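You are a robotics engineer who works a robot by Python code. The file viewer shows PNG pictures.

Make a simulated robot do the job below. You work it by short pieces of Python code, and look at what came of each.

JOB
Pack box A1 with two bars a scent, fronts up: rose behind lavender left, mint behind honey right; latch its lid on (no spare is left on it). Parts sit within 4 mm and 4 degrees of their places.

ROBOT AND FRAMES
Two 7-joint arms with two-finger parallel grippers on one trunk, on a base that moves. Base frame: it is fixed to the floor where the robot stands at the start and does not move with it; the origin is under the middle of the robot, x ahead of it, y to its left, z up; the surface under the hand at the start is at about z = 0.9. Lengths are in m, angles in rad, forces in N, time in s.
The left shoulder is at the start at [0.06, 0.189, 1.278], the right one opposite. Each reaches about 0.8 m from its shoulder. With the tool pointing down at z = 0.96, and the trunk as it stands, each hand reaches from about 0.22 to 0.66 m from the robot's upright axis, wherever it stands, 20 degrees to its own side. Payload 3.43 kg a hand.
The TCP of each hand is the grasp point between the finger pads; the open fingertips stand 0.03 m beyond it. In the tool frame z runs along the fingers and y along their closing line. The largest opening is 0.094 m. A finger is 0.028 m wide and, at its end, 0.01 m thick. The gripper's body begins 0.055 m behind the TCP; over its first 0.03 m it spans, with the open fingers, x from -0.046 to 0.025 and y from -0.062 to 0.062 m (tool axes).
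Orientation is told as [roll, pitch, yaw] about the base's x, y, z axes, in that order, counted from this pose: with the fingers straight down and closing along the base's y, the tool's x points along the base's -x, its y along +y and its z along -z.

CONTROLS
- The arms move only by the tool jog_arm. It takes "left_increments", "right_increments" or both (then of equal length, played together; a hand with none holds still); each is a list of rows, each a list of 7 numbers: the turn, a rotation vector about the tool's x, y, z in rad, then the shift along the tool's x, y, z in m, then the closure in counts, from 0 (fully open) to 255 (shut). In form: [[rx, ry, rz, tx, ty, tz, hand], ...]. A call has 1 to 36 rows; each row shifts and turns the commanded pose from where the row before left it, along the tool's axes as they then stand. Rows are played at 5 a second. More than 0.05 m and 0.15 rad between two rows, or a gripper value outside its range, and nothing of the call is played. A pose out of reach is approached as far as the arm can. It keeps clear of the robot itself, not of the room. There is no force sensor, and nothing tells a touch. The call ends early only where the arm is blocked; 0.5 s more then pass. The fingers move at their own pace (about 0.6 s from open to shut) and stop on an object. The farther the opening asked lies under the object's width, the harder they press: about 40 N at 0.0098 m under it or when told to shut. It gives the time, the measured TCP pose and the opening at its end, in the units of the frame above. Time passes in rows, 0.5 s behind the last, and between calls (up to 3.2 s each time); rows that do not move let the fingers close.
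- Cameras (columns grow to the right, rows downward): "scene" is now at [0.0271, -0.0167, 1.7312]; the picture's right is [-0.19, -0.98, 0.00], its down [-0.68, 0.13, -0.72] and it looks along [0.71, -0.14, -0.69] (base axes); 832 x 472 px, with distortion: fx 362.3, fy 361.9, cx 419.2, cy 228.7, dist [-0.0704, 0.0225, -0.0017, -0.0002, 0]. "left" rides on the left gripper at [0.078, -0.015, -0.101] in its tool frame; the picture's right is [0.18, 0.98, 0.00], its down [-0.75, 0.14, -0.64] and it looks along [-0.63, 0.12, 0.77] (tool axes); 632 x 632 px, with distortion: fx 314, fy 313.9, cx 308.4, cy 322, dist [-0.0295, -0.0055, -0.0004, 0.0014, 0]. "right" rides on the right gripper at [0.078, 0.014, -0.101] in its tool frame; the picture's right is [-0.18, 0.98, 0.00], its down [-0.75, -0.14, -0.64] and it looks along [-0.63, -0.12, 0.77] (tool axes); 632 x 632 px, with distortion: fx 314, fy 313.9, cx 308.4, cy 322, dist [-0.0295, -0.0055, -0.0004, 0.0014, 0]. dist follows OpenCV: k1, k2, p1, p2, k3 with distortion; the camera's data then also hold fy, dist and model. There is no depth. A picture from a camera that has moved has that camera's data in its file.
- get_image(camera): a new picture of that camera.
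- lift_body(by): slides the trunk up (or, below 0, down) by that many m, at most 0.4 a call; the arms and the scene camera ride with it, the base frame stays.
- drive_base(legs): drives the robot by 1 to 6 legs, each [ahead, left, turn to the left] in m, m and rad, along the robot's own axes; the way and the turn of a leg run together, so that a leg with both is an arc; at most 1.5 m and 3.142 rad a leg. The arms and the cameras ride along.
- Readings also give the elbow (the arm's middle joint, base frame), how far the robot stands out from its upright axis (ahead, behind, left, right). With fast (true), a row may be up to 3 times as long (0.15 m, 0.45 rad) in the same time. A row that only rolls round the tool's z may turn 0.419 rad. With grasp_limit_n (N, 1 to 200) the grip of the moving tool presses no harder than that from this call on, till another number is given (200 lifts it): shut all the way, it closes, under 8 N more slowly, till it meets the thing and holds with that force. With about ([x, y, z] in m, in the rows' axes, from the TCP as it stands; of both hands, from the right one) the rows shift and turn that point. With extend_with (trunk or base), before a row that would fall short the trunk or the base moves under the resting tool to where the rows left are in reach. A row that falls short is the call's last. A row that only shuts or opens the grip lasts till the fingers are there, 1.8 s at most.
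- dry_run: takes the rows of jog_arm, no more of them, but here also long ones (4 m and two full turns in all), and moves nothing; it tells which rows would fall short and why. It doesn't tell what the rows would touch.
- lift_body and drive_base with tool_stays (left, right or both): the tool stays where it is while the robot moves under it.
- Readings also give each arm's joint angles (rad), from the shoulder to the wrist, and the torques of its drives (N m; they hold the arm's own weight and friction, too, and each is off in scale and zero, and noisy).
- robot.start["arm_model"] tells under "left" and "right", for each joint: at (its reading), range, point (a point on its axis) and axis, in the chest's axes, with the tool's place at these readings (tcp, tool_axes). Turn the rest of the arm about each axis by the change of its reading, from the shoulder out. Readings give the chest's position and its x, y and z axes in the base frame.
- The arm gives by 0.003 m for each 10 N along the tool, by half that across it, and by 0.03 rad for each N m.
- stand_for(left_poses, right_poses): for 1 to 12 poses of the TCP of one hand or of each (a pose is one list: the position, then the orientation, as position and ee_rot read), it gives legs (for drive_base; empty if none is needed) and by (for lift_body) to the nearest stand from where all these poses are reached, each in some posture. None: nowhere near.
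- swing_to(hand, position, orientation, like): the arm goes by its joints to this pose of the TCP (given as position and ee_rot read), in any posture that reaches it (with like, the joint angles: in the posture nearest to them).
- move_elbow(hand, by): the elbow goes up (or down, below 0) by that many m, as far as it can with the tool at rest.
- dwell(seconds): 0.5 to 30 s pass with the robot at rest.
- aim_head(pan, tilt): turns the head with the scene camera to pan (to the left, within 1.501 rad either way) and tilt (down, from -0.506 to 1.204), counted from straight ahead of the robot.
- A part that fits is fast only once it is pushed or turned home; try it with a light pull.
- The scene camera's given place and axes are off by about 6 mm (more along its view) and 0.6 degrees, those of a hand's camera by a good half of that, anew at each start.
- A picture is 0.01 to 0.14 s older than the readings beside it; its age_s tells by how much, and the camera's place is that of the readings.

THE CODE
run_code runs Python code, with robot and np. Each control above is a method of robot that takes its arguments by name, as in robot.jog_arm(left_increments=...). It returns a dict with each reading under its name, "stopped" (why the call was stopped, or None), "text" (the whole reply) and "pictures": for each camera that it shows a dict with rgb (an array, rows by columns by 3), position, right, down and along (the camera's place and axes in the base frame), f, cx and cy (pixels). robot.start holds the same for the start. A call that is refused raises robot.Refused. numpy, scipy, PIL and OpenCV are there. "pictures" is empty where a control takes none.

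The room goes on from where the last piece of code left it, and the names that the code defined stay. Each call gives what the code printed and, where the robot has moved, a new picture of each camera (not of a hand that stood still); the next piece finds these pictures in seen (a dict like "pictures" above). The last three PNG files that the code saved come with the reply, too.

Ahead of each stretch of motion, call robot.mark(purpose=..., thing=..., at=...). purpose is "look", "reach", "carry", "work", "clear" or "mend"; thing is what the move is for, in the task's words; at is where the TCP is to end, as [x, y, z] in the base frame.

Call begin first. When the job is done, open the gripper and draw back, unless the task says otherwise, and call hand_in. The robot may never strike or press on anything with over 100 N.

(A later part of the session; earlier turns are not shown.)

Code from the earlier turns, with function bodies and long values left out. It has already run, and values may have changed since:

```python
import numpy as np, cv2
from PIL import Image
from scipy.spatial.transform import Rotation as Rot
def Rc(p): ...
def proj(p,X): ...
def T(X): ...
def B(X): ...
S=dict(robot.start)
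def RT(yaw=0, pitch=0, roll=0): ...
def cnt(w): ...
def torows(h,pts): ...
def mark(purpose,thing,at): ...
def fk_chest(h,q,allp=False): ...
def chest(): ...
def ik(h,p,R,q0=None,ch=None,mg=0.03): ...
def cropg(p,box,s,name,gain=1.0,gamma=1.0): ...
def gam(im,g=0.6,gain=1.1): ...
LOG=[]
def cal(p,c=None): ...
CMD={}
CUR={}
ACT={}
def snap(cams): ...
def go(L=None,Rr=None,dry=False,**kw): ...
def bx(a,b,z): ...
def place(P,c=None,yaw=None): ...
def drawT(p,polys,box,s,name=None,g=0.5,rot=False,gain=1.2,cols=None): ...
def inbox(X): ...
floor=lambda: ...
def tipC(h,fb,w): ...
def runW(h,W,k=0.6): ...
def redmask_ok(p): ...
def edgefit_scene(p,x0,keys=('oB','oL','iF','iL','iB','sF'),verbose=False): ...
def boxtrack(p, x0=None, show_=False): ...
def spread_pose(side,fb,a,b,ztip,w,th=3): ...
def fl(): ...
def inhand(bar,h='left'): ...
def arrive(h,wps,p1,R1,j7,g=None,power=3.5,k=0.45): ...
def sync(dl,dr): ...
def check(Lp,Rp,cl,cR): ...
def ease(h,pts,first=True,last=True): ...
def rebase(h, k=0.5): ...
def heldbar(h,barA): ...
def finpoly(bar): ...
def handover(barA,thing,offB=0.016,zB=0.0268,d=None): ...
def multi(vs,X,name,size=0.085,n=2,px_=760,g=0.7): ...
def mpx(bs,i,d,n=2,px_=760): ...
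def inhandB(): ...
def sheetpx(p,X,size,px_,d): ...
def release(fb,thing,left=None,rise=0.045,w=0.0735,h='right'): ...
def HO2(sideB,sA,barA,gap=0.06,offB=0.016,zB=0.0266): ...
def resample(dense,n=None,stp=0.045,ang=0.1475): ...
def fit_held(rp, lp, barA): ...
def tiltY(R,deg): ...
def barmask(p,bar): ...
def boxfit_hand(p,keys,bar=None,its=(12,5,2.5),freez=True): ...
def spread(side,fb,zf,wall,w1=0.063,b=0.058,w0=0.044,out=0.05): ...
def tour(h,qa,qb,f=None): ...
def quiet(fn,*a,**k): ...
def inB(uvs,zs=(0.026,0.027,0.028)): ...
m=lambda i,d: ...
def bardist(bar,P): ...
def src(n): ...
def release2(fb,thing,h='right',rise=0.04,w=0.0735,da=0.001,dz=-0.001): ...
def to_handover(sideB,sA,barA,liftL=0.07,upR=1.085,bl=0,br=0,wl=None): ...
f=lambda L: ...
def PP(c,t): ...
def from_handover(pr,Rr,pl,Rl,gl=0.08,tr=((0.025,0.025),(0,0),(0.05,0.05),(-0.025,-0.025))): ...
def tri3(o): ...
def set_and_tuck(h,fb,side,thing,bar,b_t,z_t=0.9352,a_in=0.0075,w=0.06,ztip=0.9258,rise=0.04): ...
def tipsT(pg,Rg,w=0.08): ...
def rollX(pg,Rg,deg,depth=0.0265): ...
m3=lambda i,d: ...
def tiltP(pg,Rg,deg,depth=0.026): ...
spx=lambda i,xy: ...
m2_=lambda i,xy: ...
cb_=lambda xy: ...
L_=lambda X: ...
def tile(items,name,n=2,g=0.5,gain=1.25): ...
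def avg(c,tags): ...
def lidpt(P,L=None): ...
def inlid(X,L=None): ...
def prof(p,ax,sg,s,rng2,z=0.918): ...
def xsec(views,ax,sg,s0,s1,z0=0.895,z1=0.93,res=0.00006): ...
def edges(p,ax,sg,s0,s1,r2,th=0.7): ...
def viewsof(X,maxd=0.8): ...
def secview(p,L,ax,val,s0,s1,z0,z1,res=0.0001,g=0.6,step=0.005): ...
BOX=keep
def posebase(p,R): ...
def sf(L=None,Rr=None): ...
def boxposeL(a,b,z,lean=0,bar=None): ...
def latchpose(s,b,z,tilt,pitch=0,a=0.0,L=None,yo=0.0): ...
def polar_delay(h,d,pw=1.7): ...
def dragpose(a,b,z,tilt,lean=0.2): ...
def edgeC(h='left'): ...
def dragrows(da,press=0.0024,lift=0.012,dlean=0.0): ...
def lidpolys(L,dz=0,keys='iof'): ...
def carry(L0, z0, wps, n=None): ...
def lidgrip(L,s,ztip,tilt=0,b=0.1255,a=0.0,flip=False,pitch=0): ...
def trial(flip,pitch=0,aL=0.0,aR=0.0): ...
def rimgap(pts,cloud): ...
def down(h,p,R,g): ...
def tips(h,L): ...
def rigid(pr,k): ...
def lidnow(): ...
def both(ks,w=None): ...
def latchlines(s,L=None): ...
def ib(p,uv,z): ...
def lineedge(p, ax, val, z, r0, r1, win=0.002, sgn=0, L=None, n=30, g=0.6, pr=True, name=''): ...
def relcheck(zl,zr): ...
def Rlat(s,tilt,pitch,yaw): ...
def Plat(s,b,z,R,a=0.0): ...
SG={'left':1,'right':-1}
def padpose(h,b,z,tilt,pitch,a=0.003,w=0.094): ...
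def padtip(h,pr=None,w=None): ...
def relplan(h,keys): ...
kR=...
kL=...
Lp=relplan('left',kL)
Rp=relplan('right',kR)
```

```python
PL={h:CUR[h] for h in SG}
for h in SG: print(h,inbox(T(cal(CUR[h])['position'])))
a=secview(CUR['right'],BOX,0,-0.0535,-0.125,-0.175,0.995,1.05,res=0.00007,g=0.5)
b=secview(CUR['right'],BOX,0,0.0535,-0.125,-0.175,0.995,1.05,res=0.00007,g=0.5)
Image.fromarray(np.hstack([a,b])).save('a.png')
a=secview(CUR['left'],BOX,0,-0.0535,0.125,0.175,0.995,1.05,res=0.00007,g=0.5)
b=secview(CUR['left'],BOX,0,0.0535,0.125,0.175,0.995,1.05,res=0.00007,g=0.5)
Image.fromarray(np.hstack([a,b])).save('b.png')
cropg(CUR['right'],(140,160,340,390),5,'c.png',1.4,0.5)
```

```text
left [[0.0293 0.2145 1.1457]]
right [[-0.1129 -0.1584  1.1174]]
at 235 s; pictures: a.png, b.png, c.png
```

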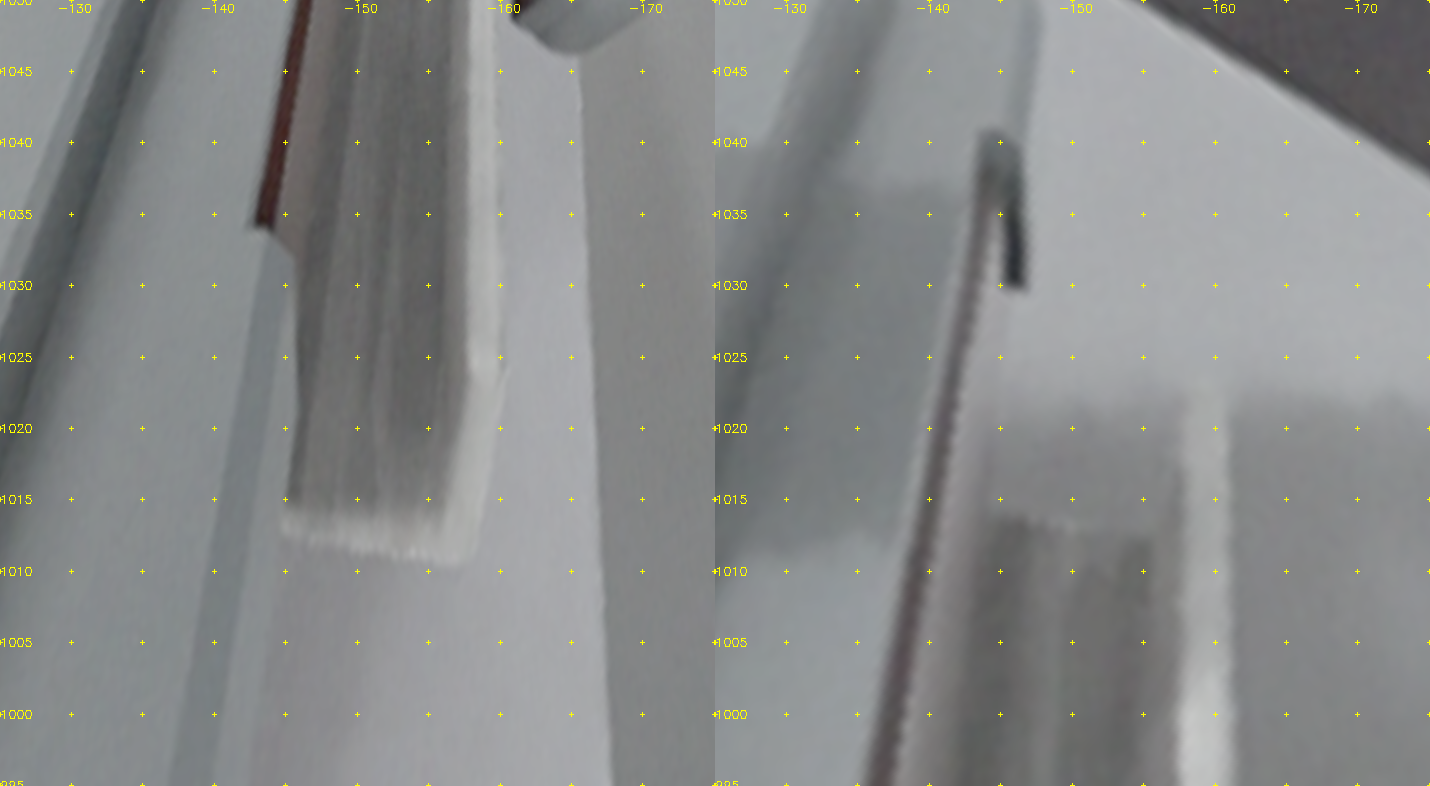

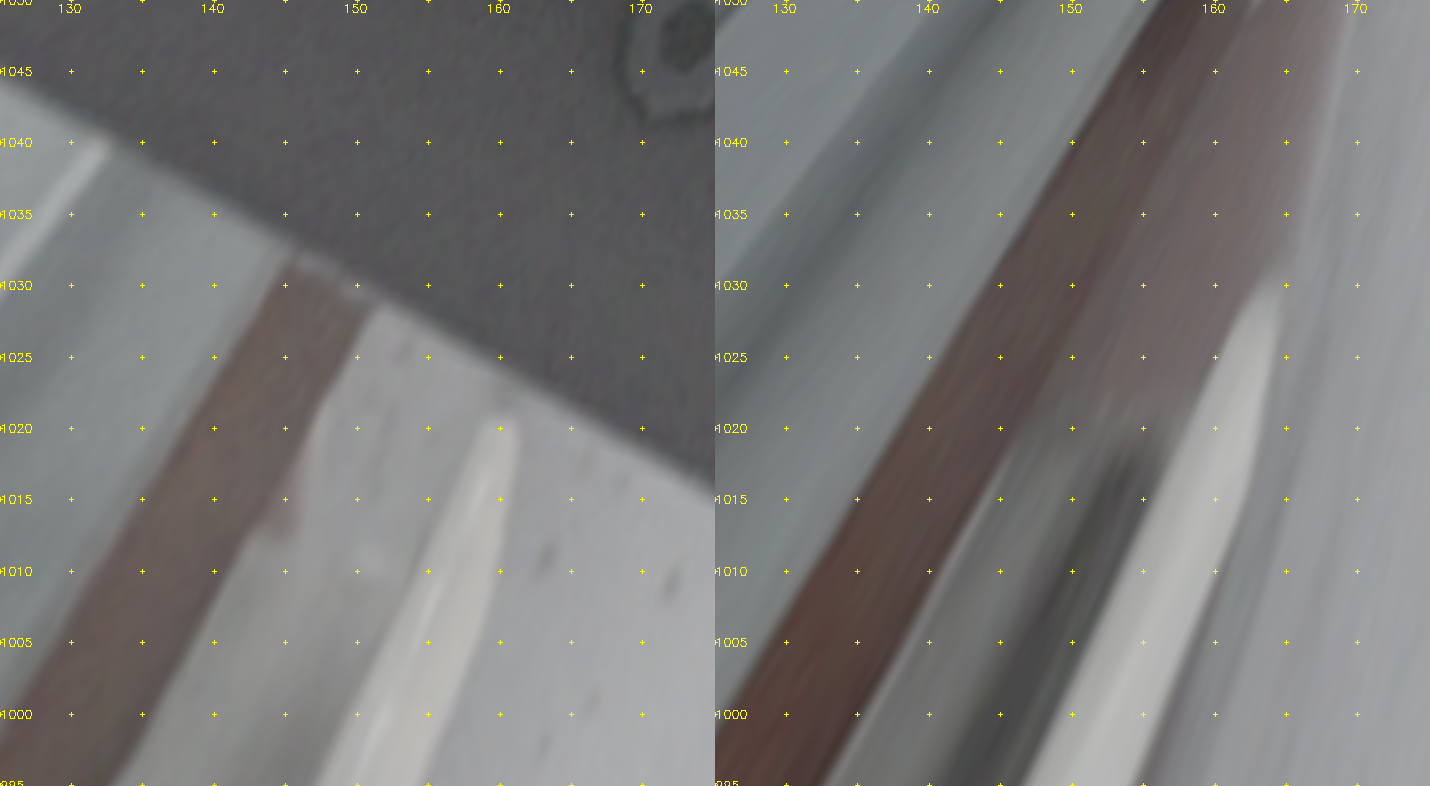

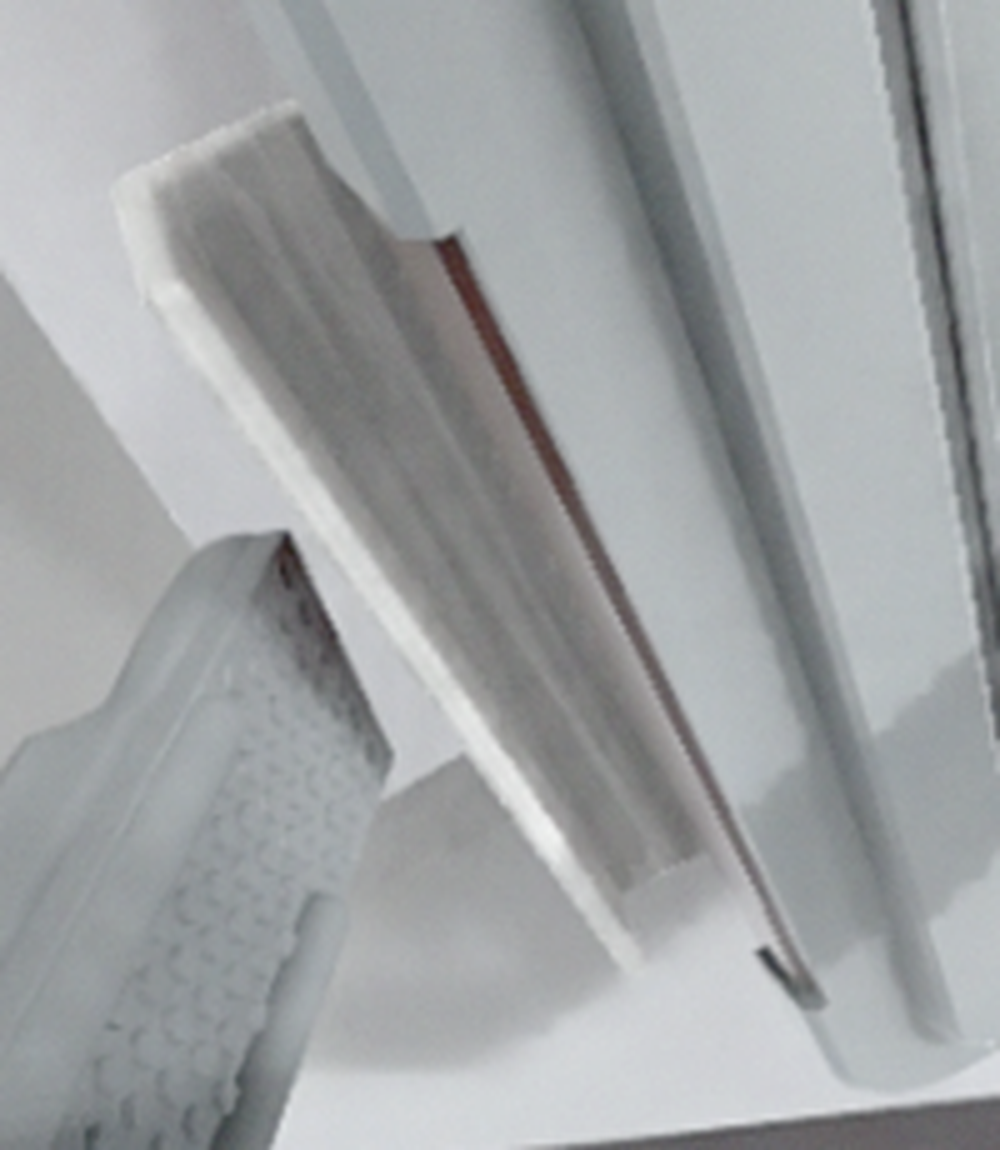

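```python
def padpolys(h,w=0.094):
    p,R=ACT[h]; out=[]
    for s in(-1,1):
        c=[(-0.014,-0.02),(-0.014,0.03),(0.014,0.03),(0.014,-0.02)]; P=[]
        for i in range(3): P+=[(np.array([c[i][0],s*w/2,c[i][1]])*(1-f)+f*np.array([c[i+1][0],s*w/2,c[i+1][1]])) for f in np.linspace(0,1,12)]
        out.append(p+np.array(P)@R.T)
    return out
def lprof(s,th,a,H=(0.1395,1.020)):
    P=np.array([(0.140,1.0125),(0.158,1.0093),(0.1605,1.0225),(0.158,1.023),(0.156,1.012),(0.140,1.015)])-H; t=np.radians(th)
    P=P@np.array([[np.cos(t),np.sin(t)],[-np.sin(t),np.cos(t)]])+H
    Q=np.vstack([np.linspace(P[i],P[i+1],8) for i in range(len(P)-1)])
    return place(np.c_[np.full(len(Q),a),s*Q[:,0],Q[:,1]],BOX['c'],BOX['yaw'])
DZ=1.0385-0.911
drawT(CUR['right'],padpolys('right')+[lprof(-1,0,-0.0535),lprof(-1,0,0.0535)]+lidpolys(BOX,DZ,'fs'),(130,150,480,400),4,'a.png',g=0.5,gain=1.4)
drawT(CUR['left'],padpolys('left')+[lprof(1,0,-0.0535),lprof(1,0,0.0535)]+lidpolys(BOX,DZ,'fs'),(130,100,480,410),4,'b.png',g=0.5,gain=1.4);
```

```text
at 235 s; pictures: a.png, b.png
```

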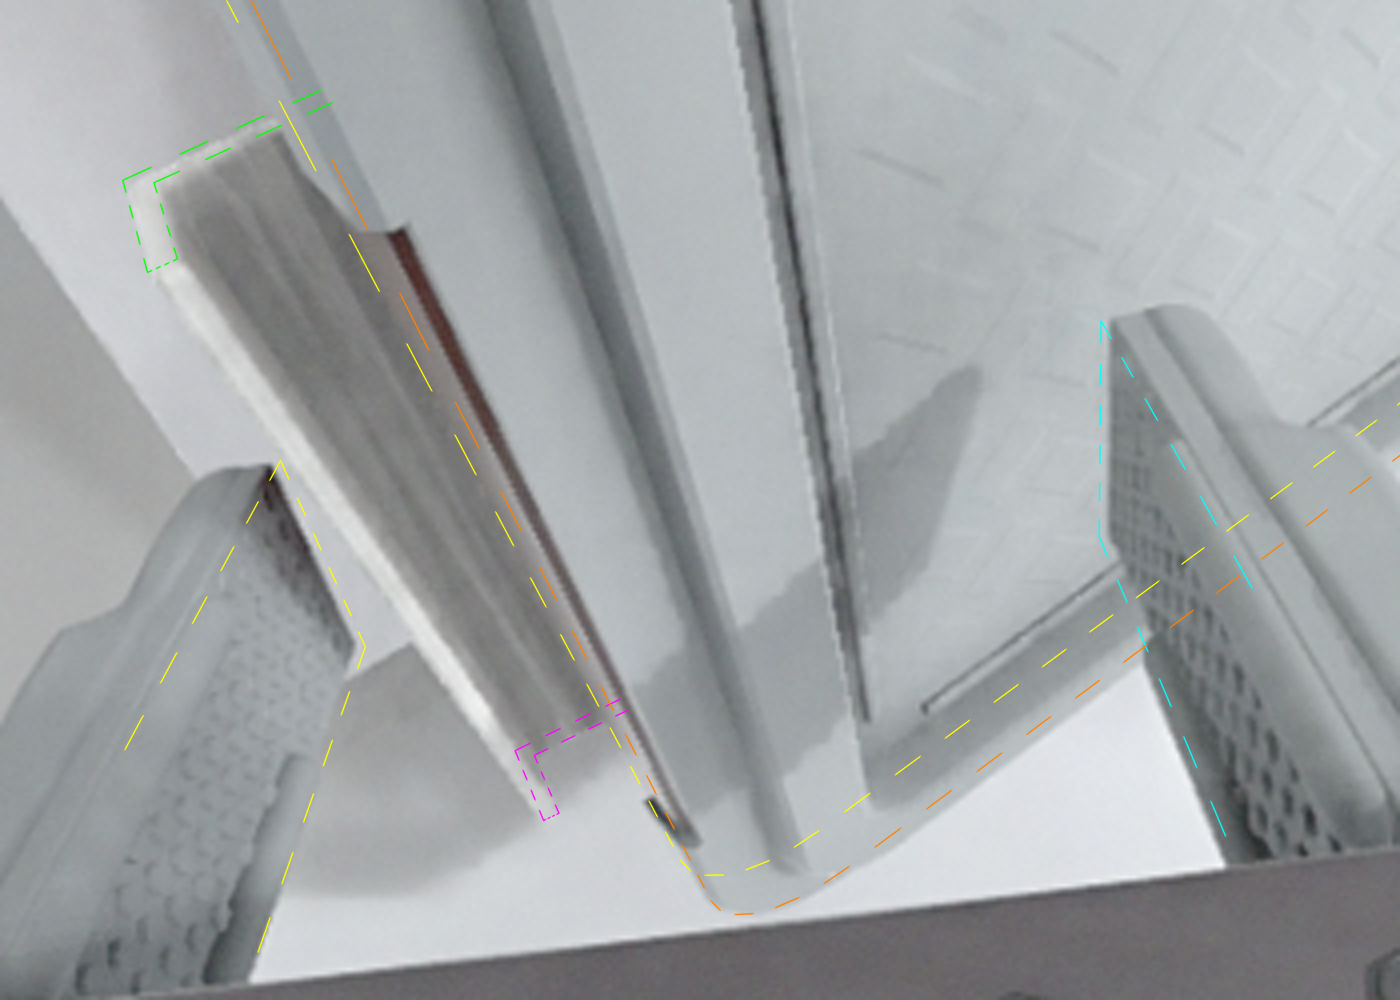

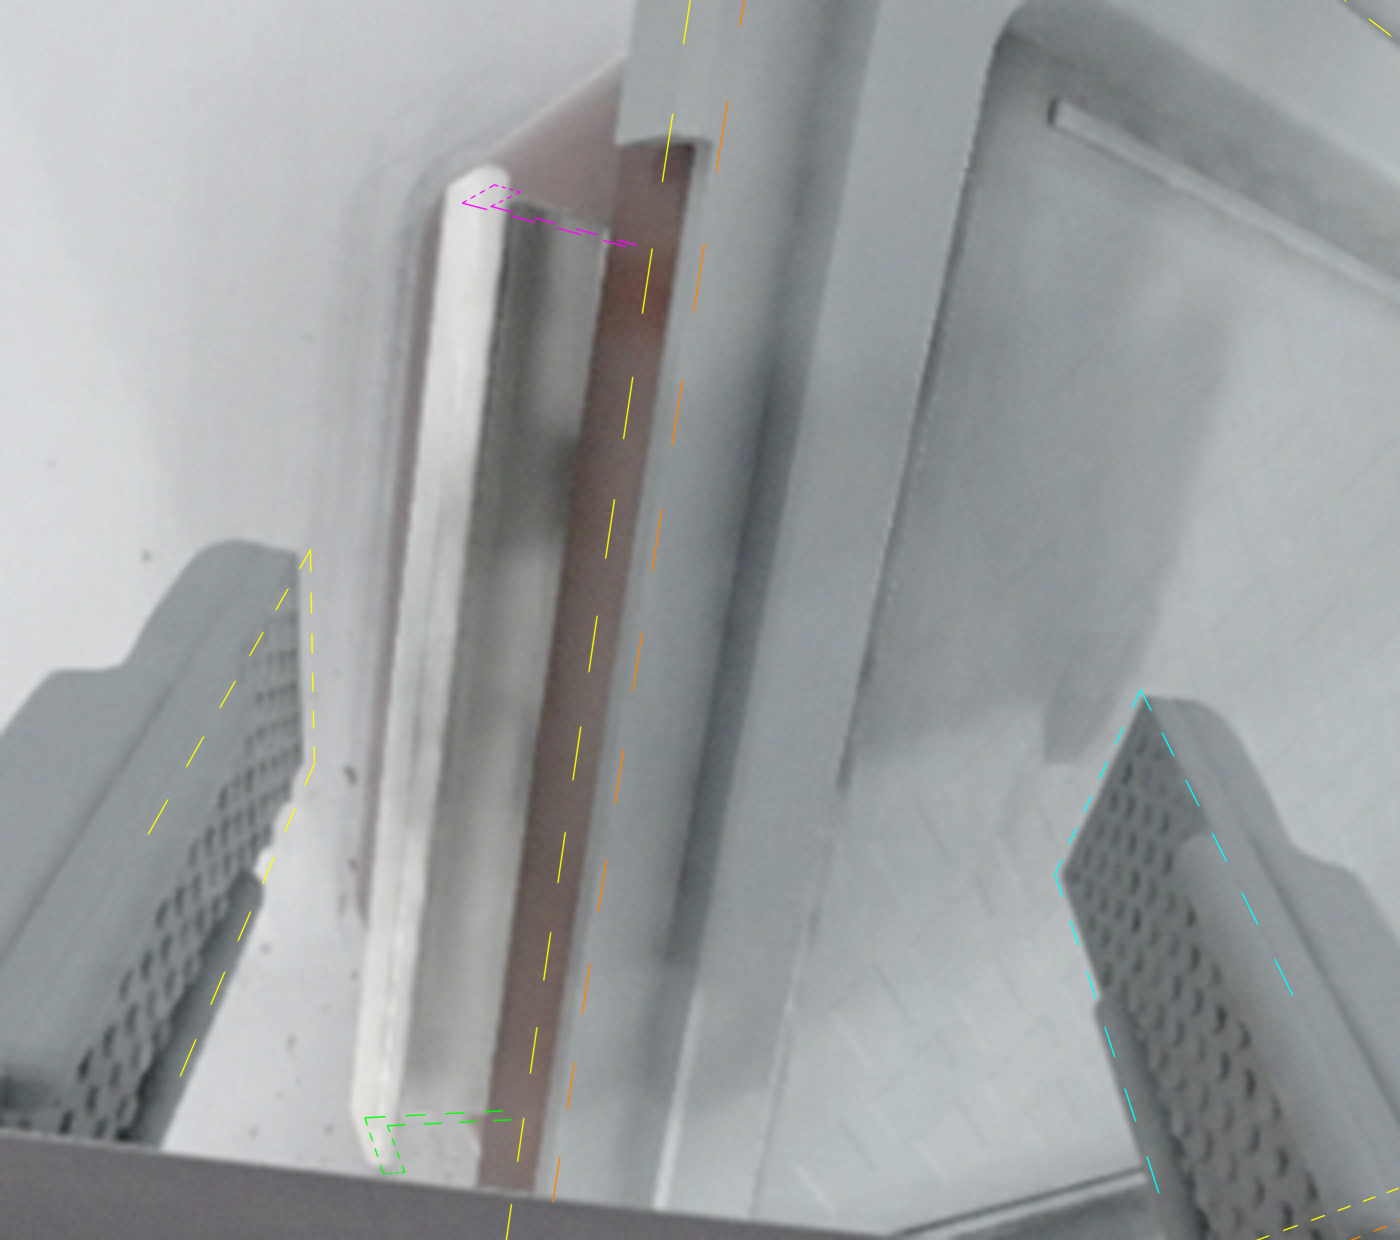

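```python
TP={'left':(31,22),'right':(31,20)}; B0={'left':0.1524,'right':0.1534}
def lat(h,keys): return [padpose(h,B0[h]+db,1.003+dz,*TP[h])+(0,) for db,dz in keys]
keys=[(0.009,0),(0.004,0),(0.001,0.0002),(0.0003,0.002),(0.0017,0.006),(0.0026,0.010),(0.0027,0.0135)]
Lp=lat('left',keys); Rp=lat('right',keys)
def tq(h): return S[[k for k in S if k.startswith(h) and 'torq' in k][0]]
print(tq('left'),tq('right'))
if go(Lp,Rp,dry=True):
    mark('work','latches of box A1',Rp[-1][0])
    go(Lp,Rp)
    for h in SG: print(h,padtip(h),padtip(h,CMD[h]),tq(h))
    drawT(CUR['right'],[lprof(-1,40,-0.0535),lprof(-1,40,0.0535)]+lidpolys(BOX,DZ,'s'),(130,130,400,400),4,'a.png',g=0.5,gain=1.4)
    drawT(CUR['left'],[lprof(1,40,-0.0535),lprof(1,40,0.0535)]+lidpolys(BOX,DZ,'s'),(130,100,400,410),4,'b.png',g=0.5,gain=1.4)
```

```text
[-0.56, -15.44, -6.55, -2.95, 0.1, -0.46, 0.11] [-0.27, -13.26, -9.18, -3.92, 0.21, 0.52, 0.1]
7 every row is in reach
left at [ 0.8071 -0.2036  1.0599] ypr [-164.7   18.5   32.3] act-cmd [ 1.5  4.2 -4.6] [0.5  0.35 0.04] read-act [-1.2 -0.9  1.7] w 0.094 q [-0.545, 0.253, 1.419, 0.983, -0.918, -0.222, -1.464]
right at [ 0.823  -0.4656  1.0614] ypr [ -7.2 -17.   32.5] act-cmd [-0.3  1.1 -3.5] [-0.1   0.08 -0.3 ] read-act [-1.4 -2.2 -0.1] w 0.094 q [0.66, 0.641, 0.901, 1.059, 0.899, 0.85, -1.34]
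left [0.0045 0.1597 1.012 ] [0.003  0.1551 1.0165] [-1.66, -21.53, -9.69, -5.51, 0.11, -2.63, 0.08]
right [0.0026 0.1551 1.0131] [0.003  0.1561 1.0165] [-2.64, -14.95, -8.99, -3.01, 0.81, 2.31, 0.01]
at 236 s; pictures: scene, right, left, a.png, b.png
```

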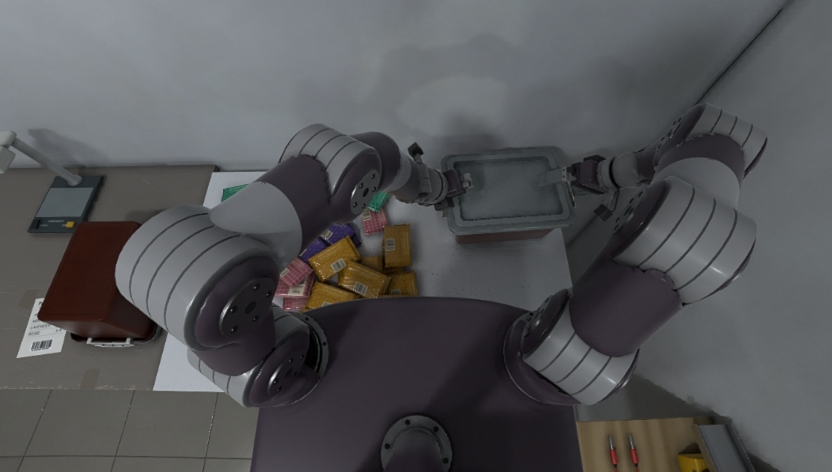

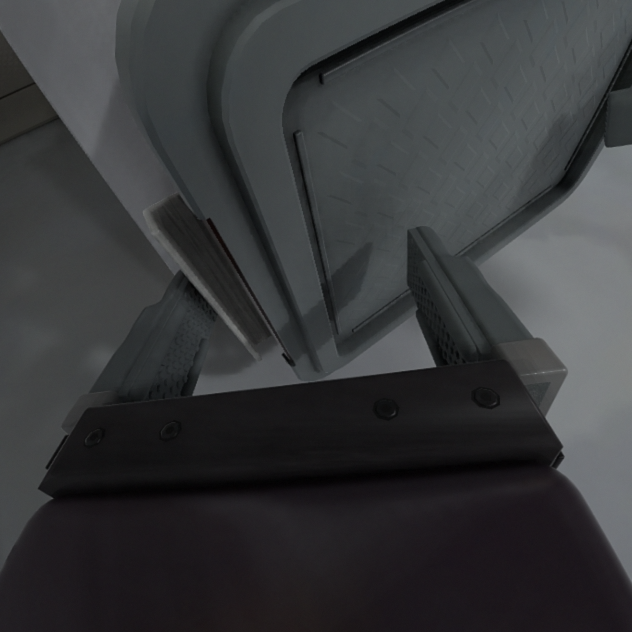

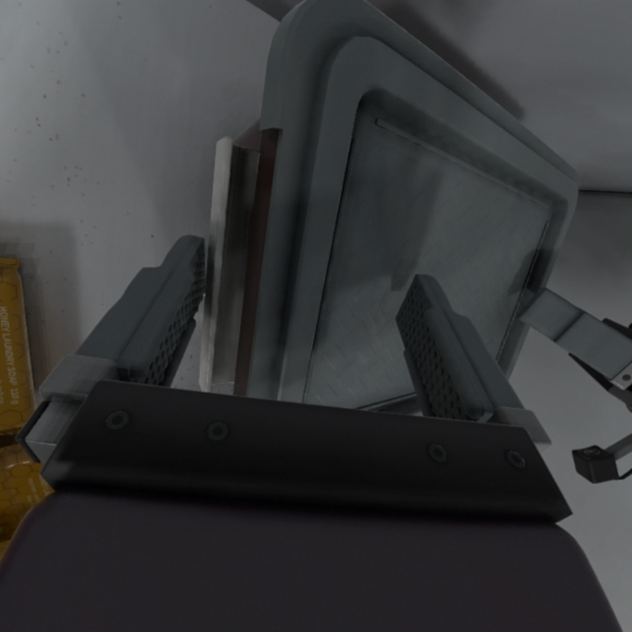

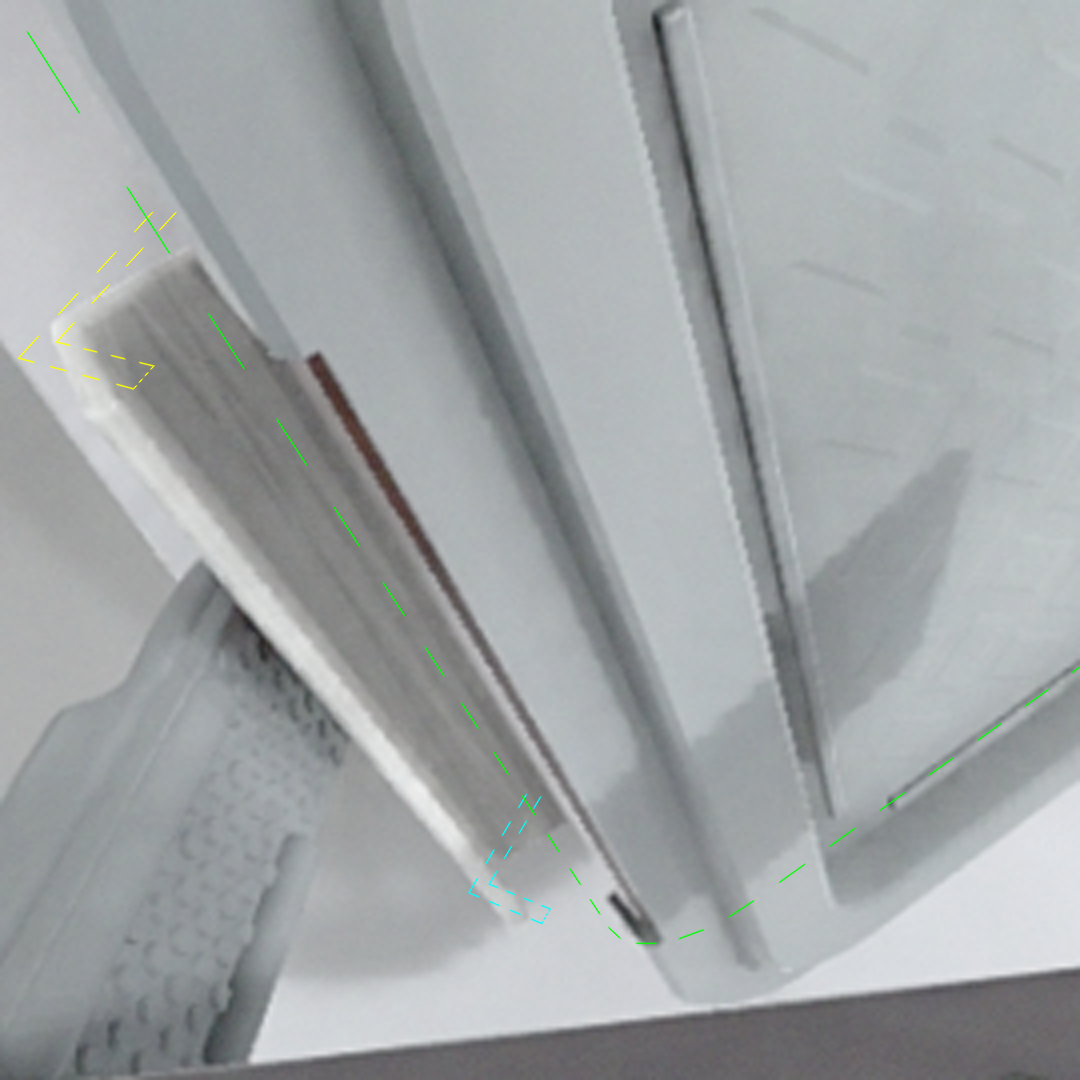

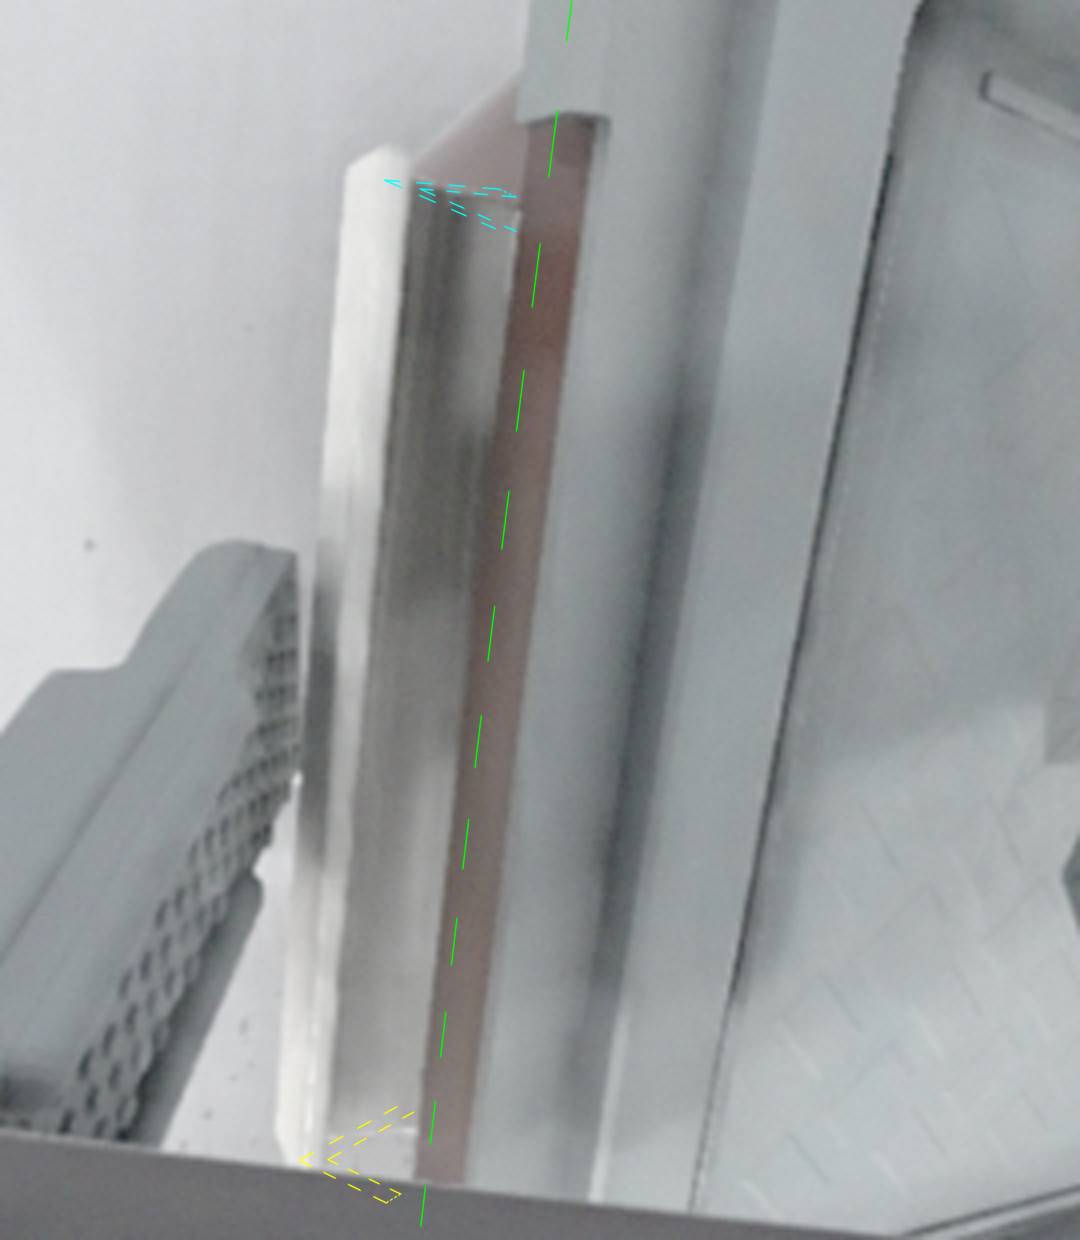

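```python
PM={h:CUR[h] for h in SG}
sc0=seen['scene']; snap(['scene','left','right'])
for h in SG: print(h,inbox(T(cal(CUR[h])['position'])),padtip(h),tq(h))
a=secview(CUR['right'],BOX,0,-0.0535,-0.125,-0.175,0.995,1.055,res=0.00007,g=0.5)
b=secview(CUR['right'],BOX,0,0.0535,-0.125,-0.175,0.995,1.055,res=0.00007,g=0.5)
Image.fromarray(np.hstack([a,b])).save('a.png')
a=secview(CUR['left'],BOX,0,-0.0535,0.125,0.175,0.995,1.055,res=0.00007,g=0.5)
b=secview(CUR['left'],BOX,0,0.0535,0.125,0.175,0.995,1.055,res=0.00007,g=0.5)
Image.fromarray(np.hstack([a,b])).save('b.png')
drawT(CUR['scene'],lidpolys(BOX,DZ,'of'),(420,120,620,270),6,'c.png',g=0.55);
print([(p['cam'],p['tag']) for p in LOG[-16:]])
```

```text
left [[0.0313 0.2062 1.1539]] [0.0045 0.1597 1.012 ] [-1.66, -21.53, -9.69, -5.51, 0.11, -2.63, 0.08]
right [[-0.113  -0.1487  1.1278]] [0.0026 0.1551 1.0131] [-2.64, -14.95, -8.99, -3.01, 0.81, 2.31, 0.01]
[('scene', '144'), ('left', '145'), ('right', '145'), ('left', '146'), ('right', '146'), ('left', '147'), ('right', '147'), ('left', '148'), ('right', '148'), ('left', '149'), ('right', '149'), ('left', '150'), ('right', '150'), ('scene', '151'), ('left', '151'), ('right', '151')]
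at 236 s; pictures: a.png, b.png, c.png
```

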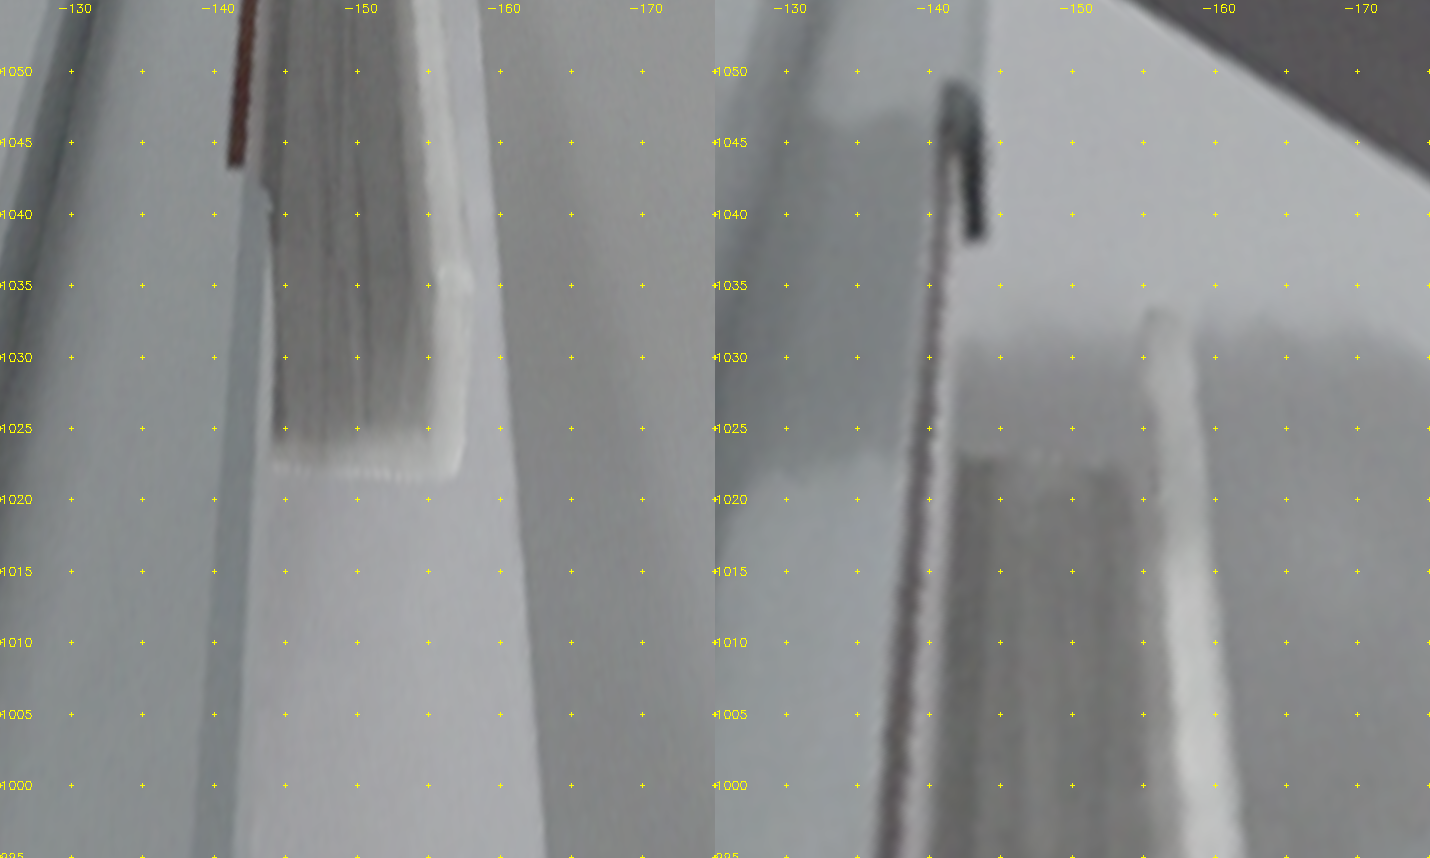

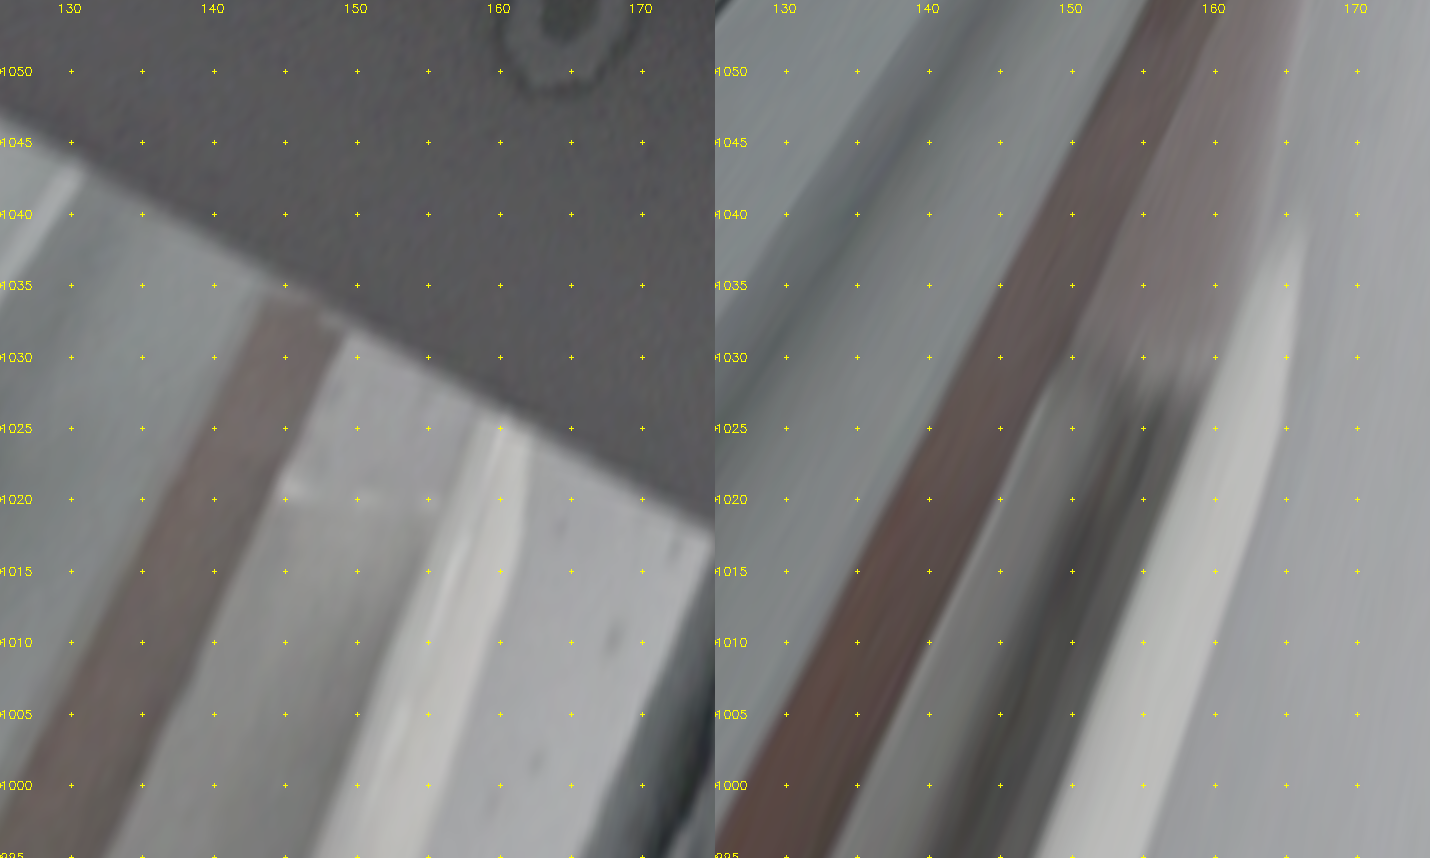

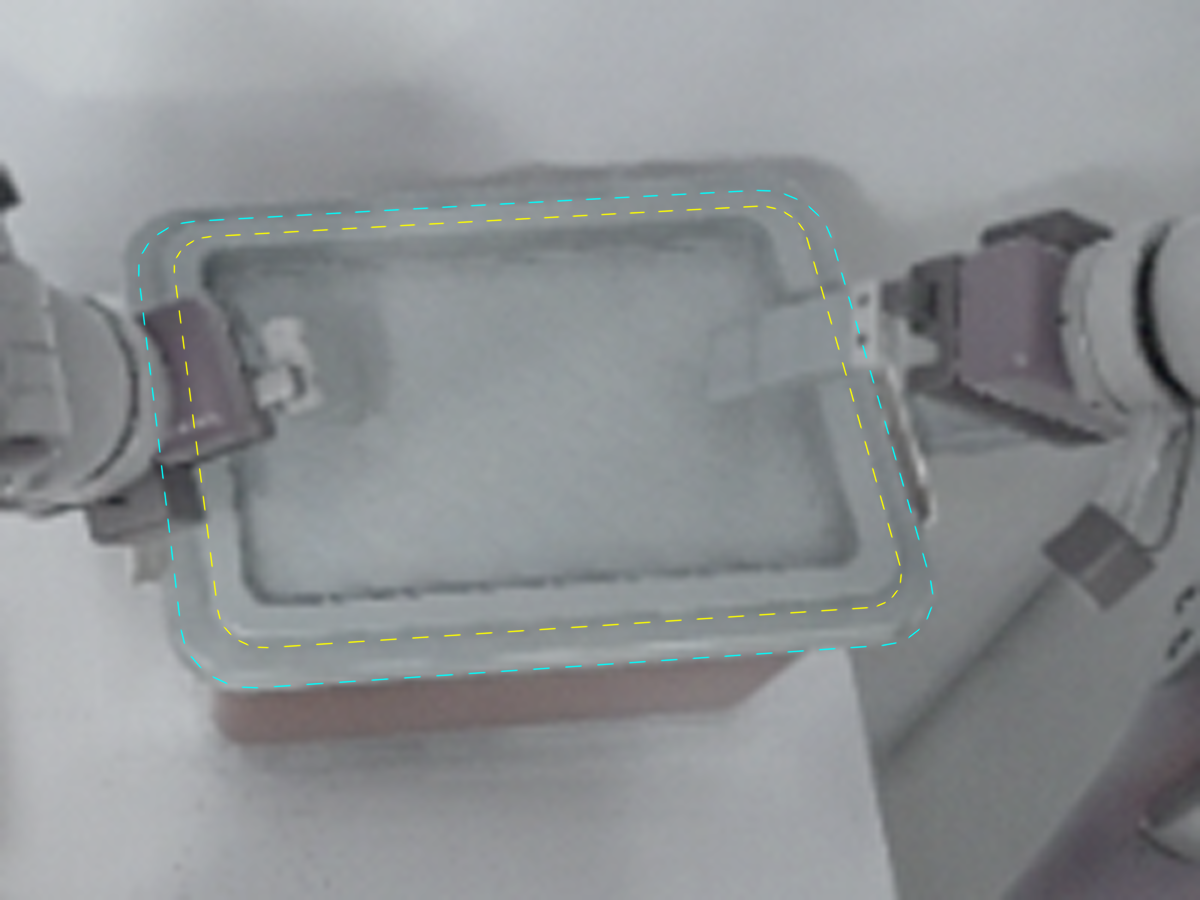

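```python
def jac(h,q,pt):
    c,C=chest(); J=[]
    P0_,Q0=fk_chest(h,q); loc=Q0.T@(C.T@(pt-c)-P0_)
    for i in range(7):
        qq=np.array(q,float); qq[i]+=1e-4; P,Q=fk_chest(h,qq); J.append(C@((P+Q@loc)-(P0_+Q0@loc))/1e-4)
    return np.array(J)
TQF={'left':np.array([-0.56,-15.44,-6.55,-2.95,0.1,-0.46,0.11]),'right':np.array([-0.27,-13.26,-9.18,-3.92,0.21,0.52,0.1])}
def force(h,ref=None):
    p,R=ACT[h]; pt=p+R@[0,-0.047,0.025]; J=jac(h,S[h+'_joint angles'],pt); d=np.array(tq(h))-(TQF[h] if ref is None else ref)
    W=np.array([1,0.6,0.8,1,3,3,3]); F=np.linalg.lstsq(J*W[:,None],d*W,rcond=None)[0]
    Fb=Rot.from_euler('z',-BOX['yaw'],degrees=True).apply(F); print(h,'force by hand (a,b,z)',np.round(Fb,1),'res',np.round(d-J@F,2)); return Fb
for h in SG: force(h)
# which logged pictures see a latch from the side?
out=[]
for p in LOG:
    if p['cam']=='scene': continue
    q=cal(p); c=inbox(T(q['position']))[0]
    for s in(1,-1):
        X=B(bx(0,s*0.158,1.008)); d=X-q['position']; cc=d@Rc(q)
        if cc[2]>0.03 and abs(cc[0]/cc[2])<0.95 and -0.95<cc[1]/cc[2]<0.35:
            el=np.degrees(np.arctan2(c[2]-1.008,s*c[1]-0.158))
            if el<75: out.append((p['cam'],p['tag'],s,np.round(c,3).tolist(),round(el),round(np.linalg.norm(d),2)))
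for o in out: print(o)
```

```text
left force by hand (a,b,z) [-1.9 -5.2  9. ] res [ 1.36 -1.48  1.33  0.44 -0.02 -0.37 -0.01]
right force by hand (a,b,z) [0.4 6.4 5.9] res [ 0.27 -0.44  0.39  0.29  0.15 -0.01 -0.04]
('left', '40', 1, [-0.199, 0.349, 1.21], 47, np.float64(0.34))
('left', '44', 1, [-0.202, 0.35, 1.21], 46, np.float64(0.34))
('left', '46', 1, [-0.015, 0.227, 1.165], 66, np.float64(0.17))
('left', '149', 1, [0.029, 0.214, 1.146], 68, np.float64(0.15))
('left', '150', 1, [0.031, 0.206, 1.154], 72, np.float64(0.16))
('left', '151', 1, [0.031, 0.206, 1.154], 72, np.float64(0.16))
at 236 s; pictures: none, as the robot has not moved
```

```python
ims=[]
for tag in ['40','44','46']:
    p=PP('left',tag); uv=proj(cal(p),B(bx(0,0.155,1.01))[None])[0]; r=60 if tag!='46' else 140
    x0,y0=int(max(0,min(632-2*r,uv[0]-r))),int(max(0,min(632-2*r,uv[1]-r)))
    ims.append(cv2.resize(gam(p['rgb'],0.55,1.2)[y0:y0+2*r,x0:x0+2*r],(600,600),interpolation=cv2.INTER_CUBIC))
Image.fromarray(np.hstack(ims)).save('a.png')
sc=[p for p in LOG if p['cam']=='scene']; print([(p['tag'],np.round(T(p['position']),2).tolist()) for p in sc][:14])
cropg(CUR['scene'],(50,300,170,370),10,'b.png',1.1,0.7)
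cropg(robot.start['pictures']['scene'] if 'pictures' in robot.start else sc[0],(0,0,832,472),2,'c.png',1.1,0.7)
```

```text
[('0', [0.03, -0.01, 1.73]), ('1', [0.03, -0.01, 1.73]), ('2', [0.03, -0.01, 1.73]), ('9', [0.03, -0.01, 1.74]), ('12', [0.37, -0.12, 1.76]), ('18', [0.37, -0.12, 1.77]), ('22', [0.37, -0.12, 1.76]), ('25', [0.37, -0.12, 1.76]), ('27', [0.37, -0.12, 1.76]), ('29', [0.37, -0.12, 1.74]), ('35', [0.37, -0.12, 1.74]), ('39', [0.37, -0.12, 1.75]), ('41', [0.37, -0.12, 1.76]), ('47', [0.37, -0.12, 1.77])]
at 236 s; pictures: a.png, b.png, c.png
```

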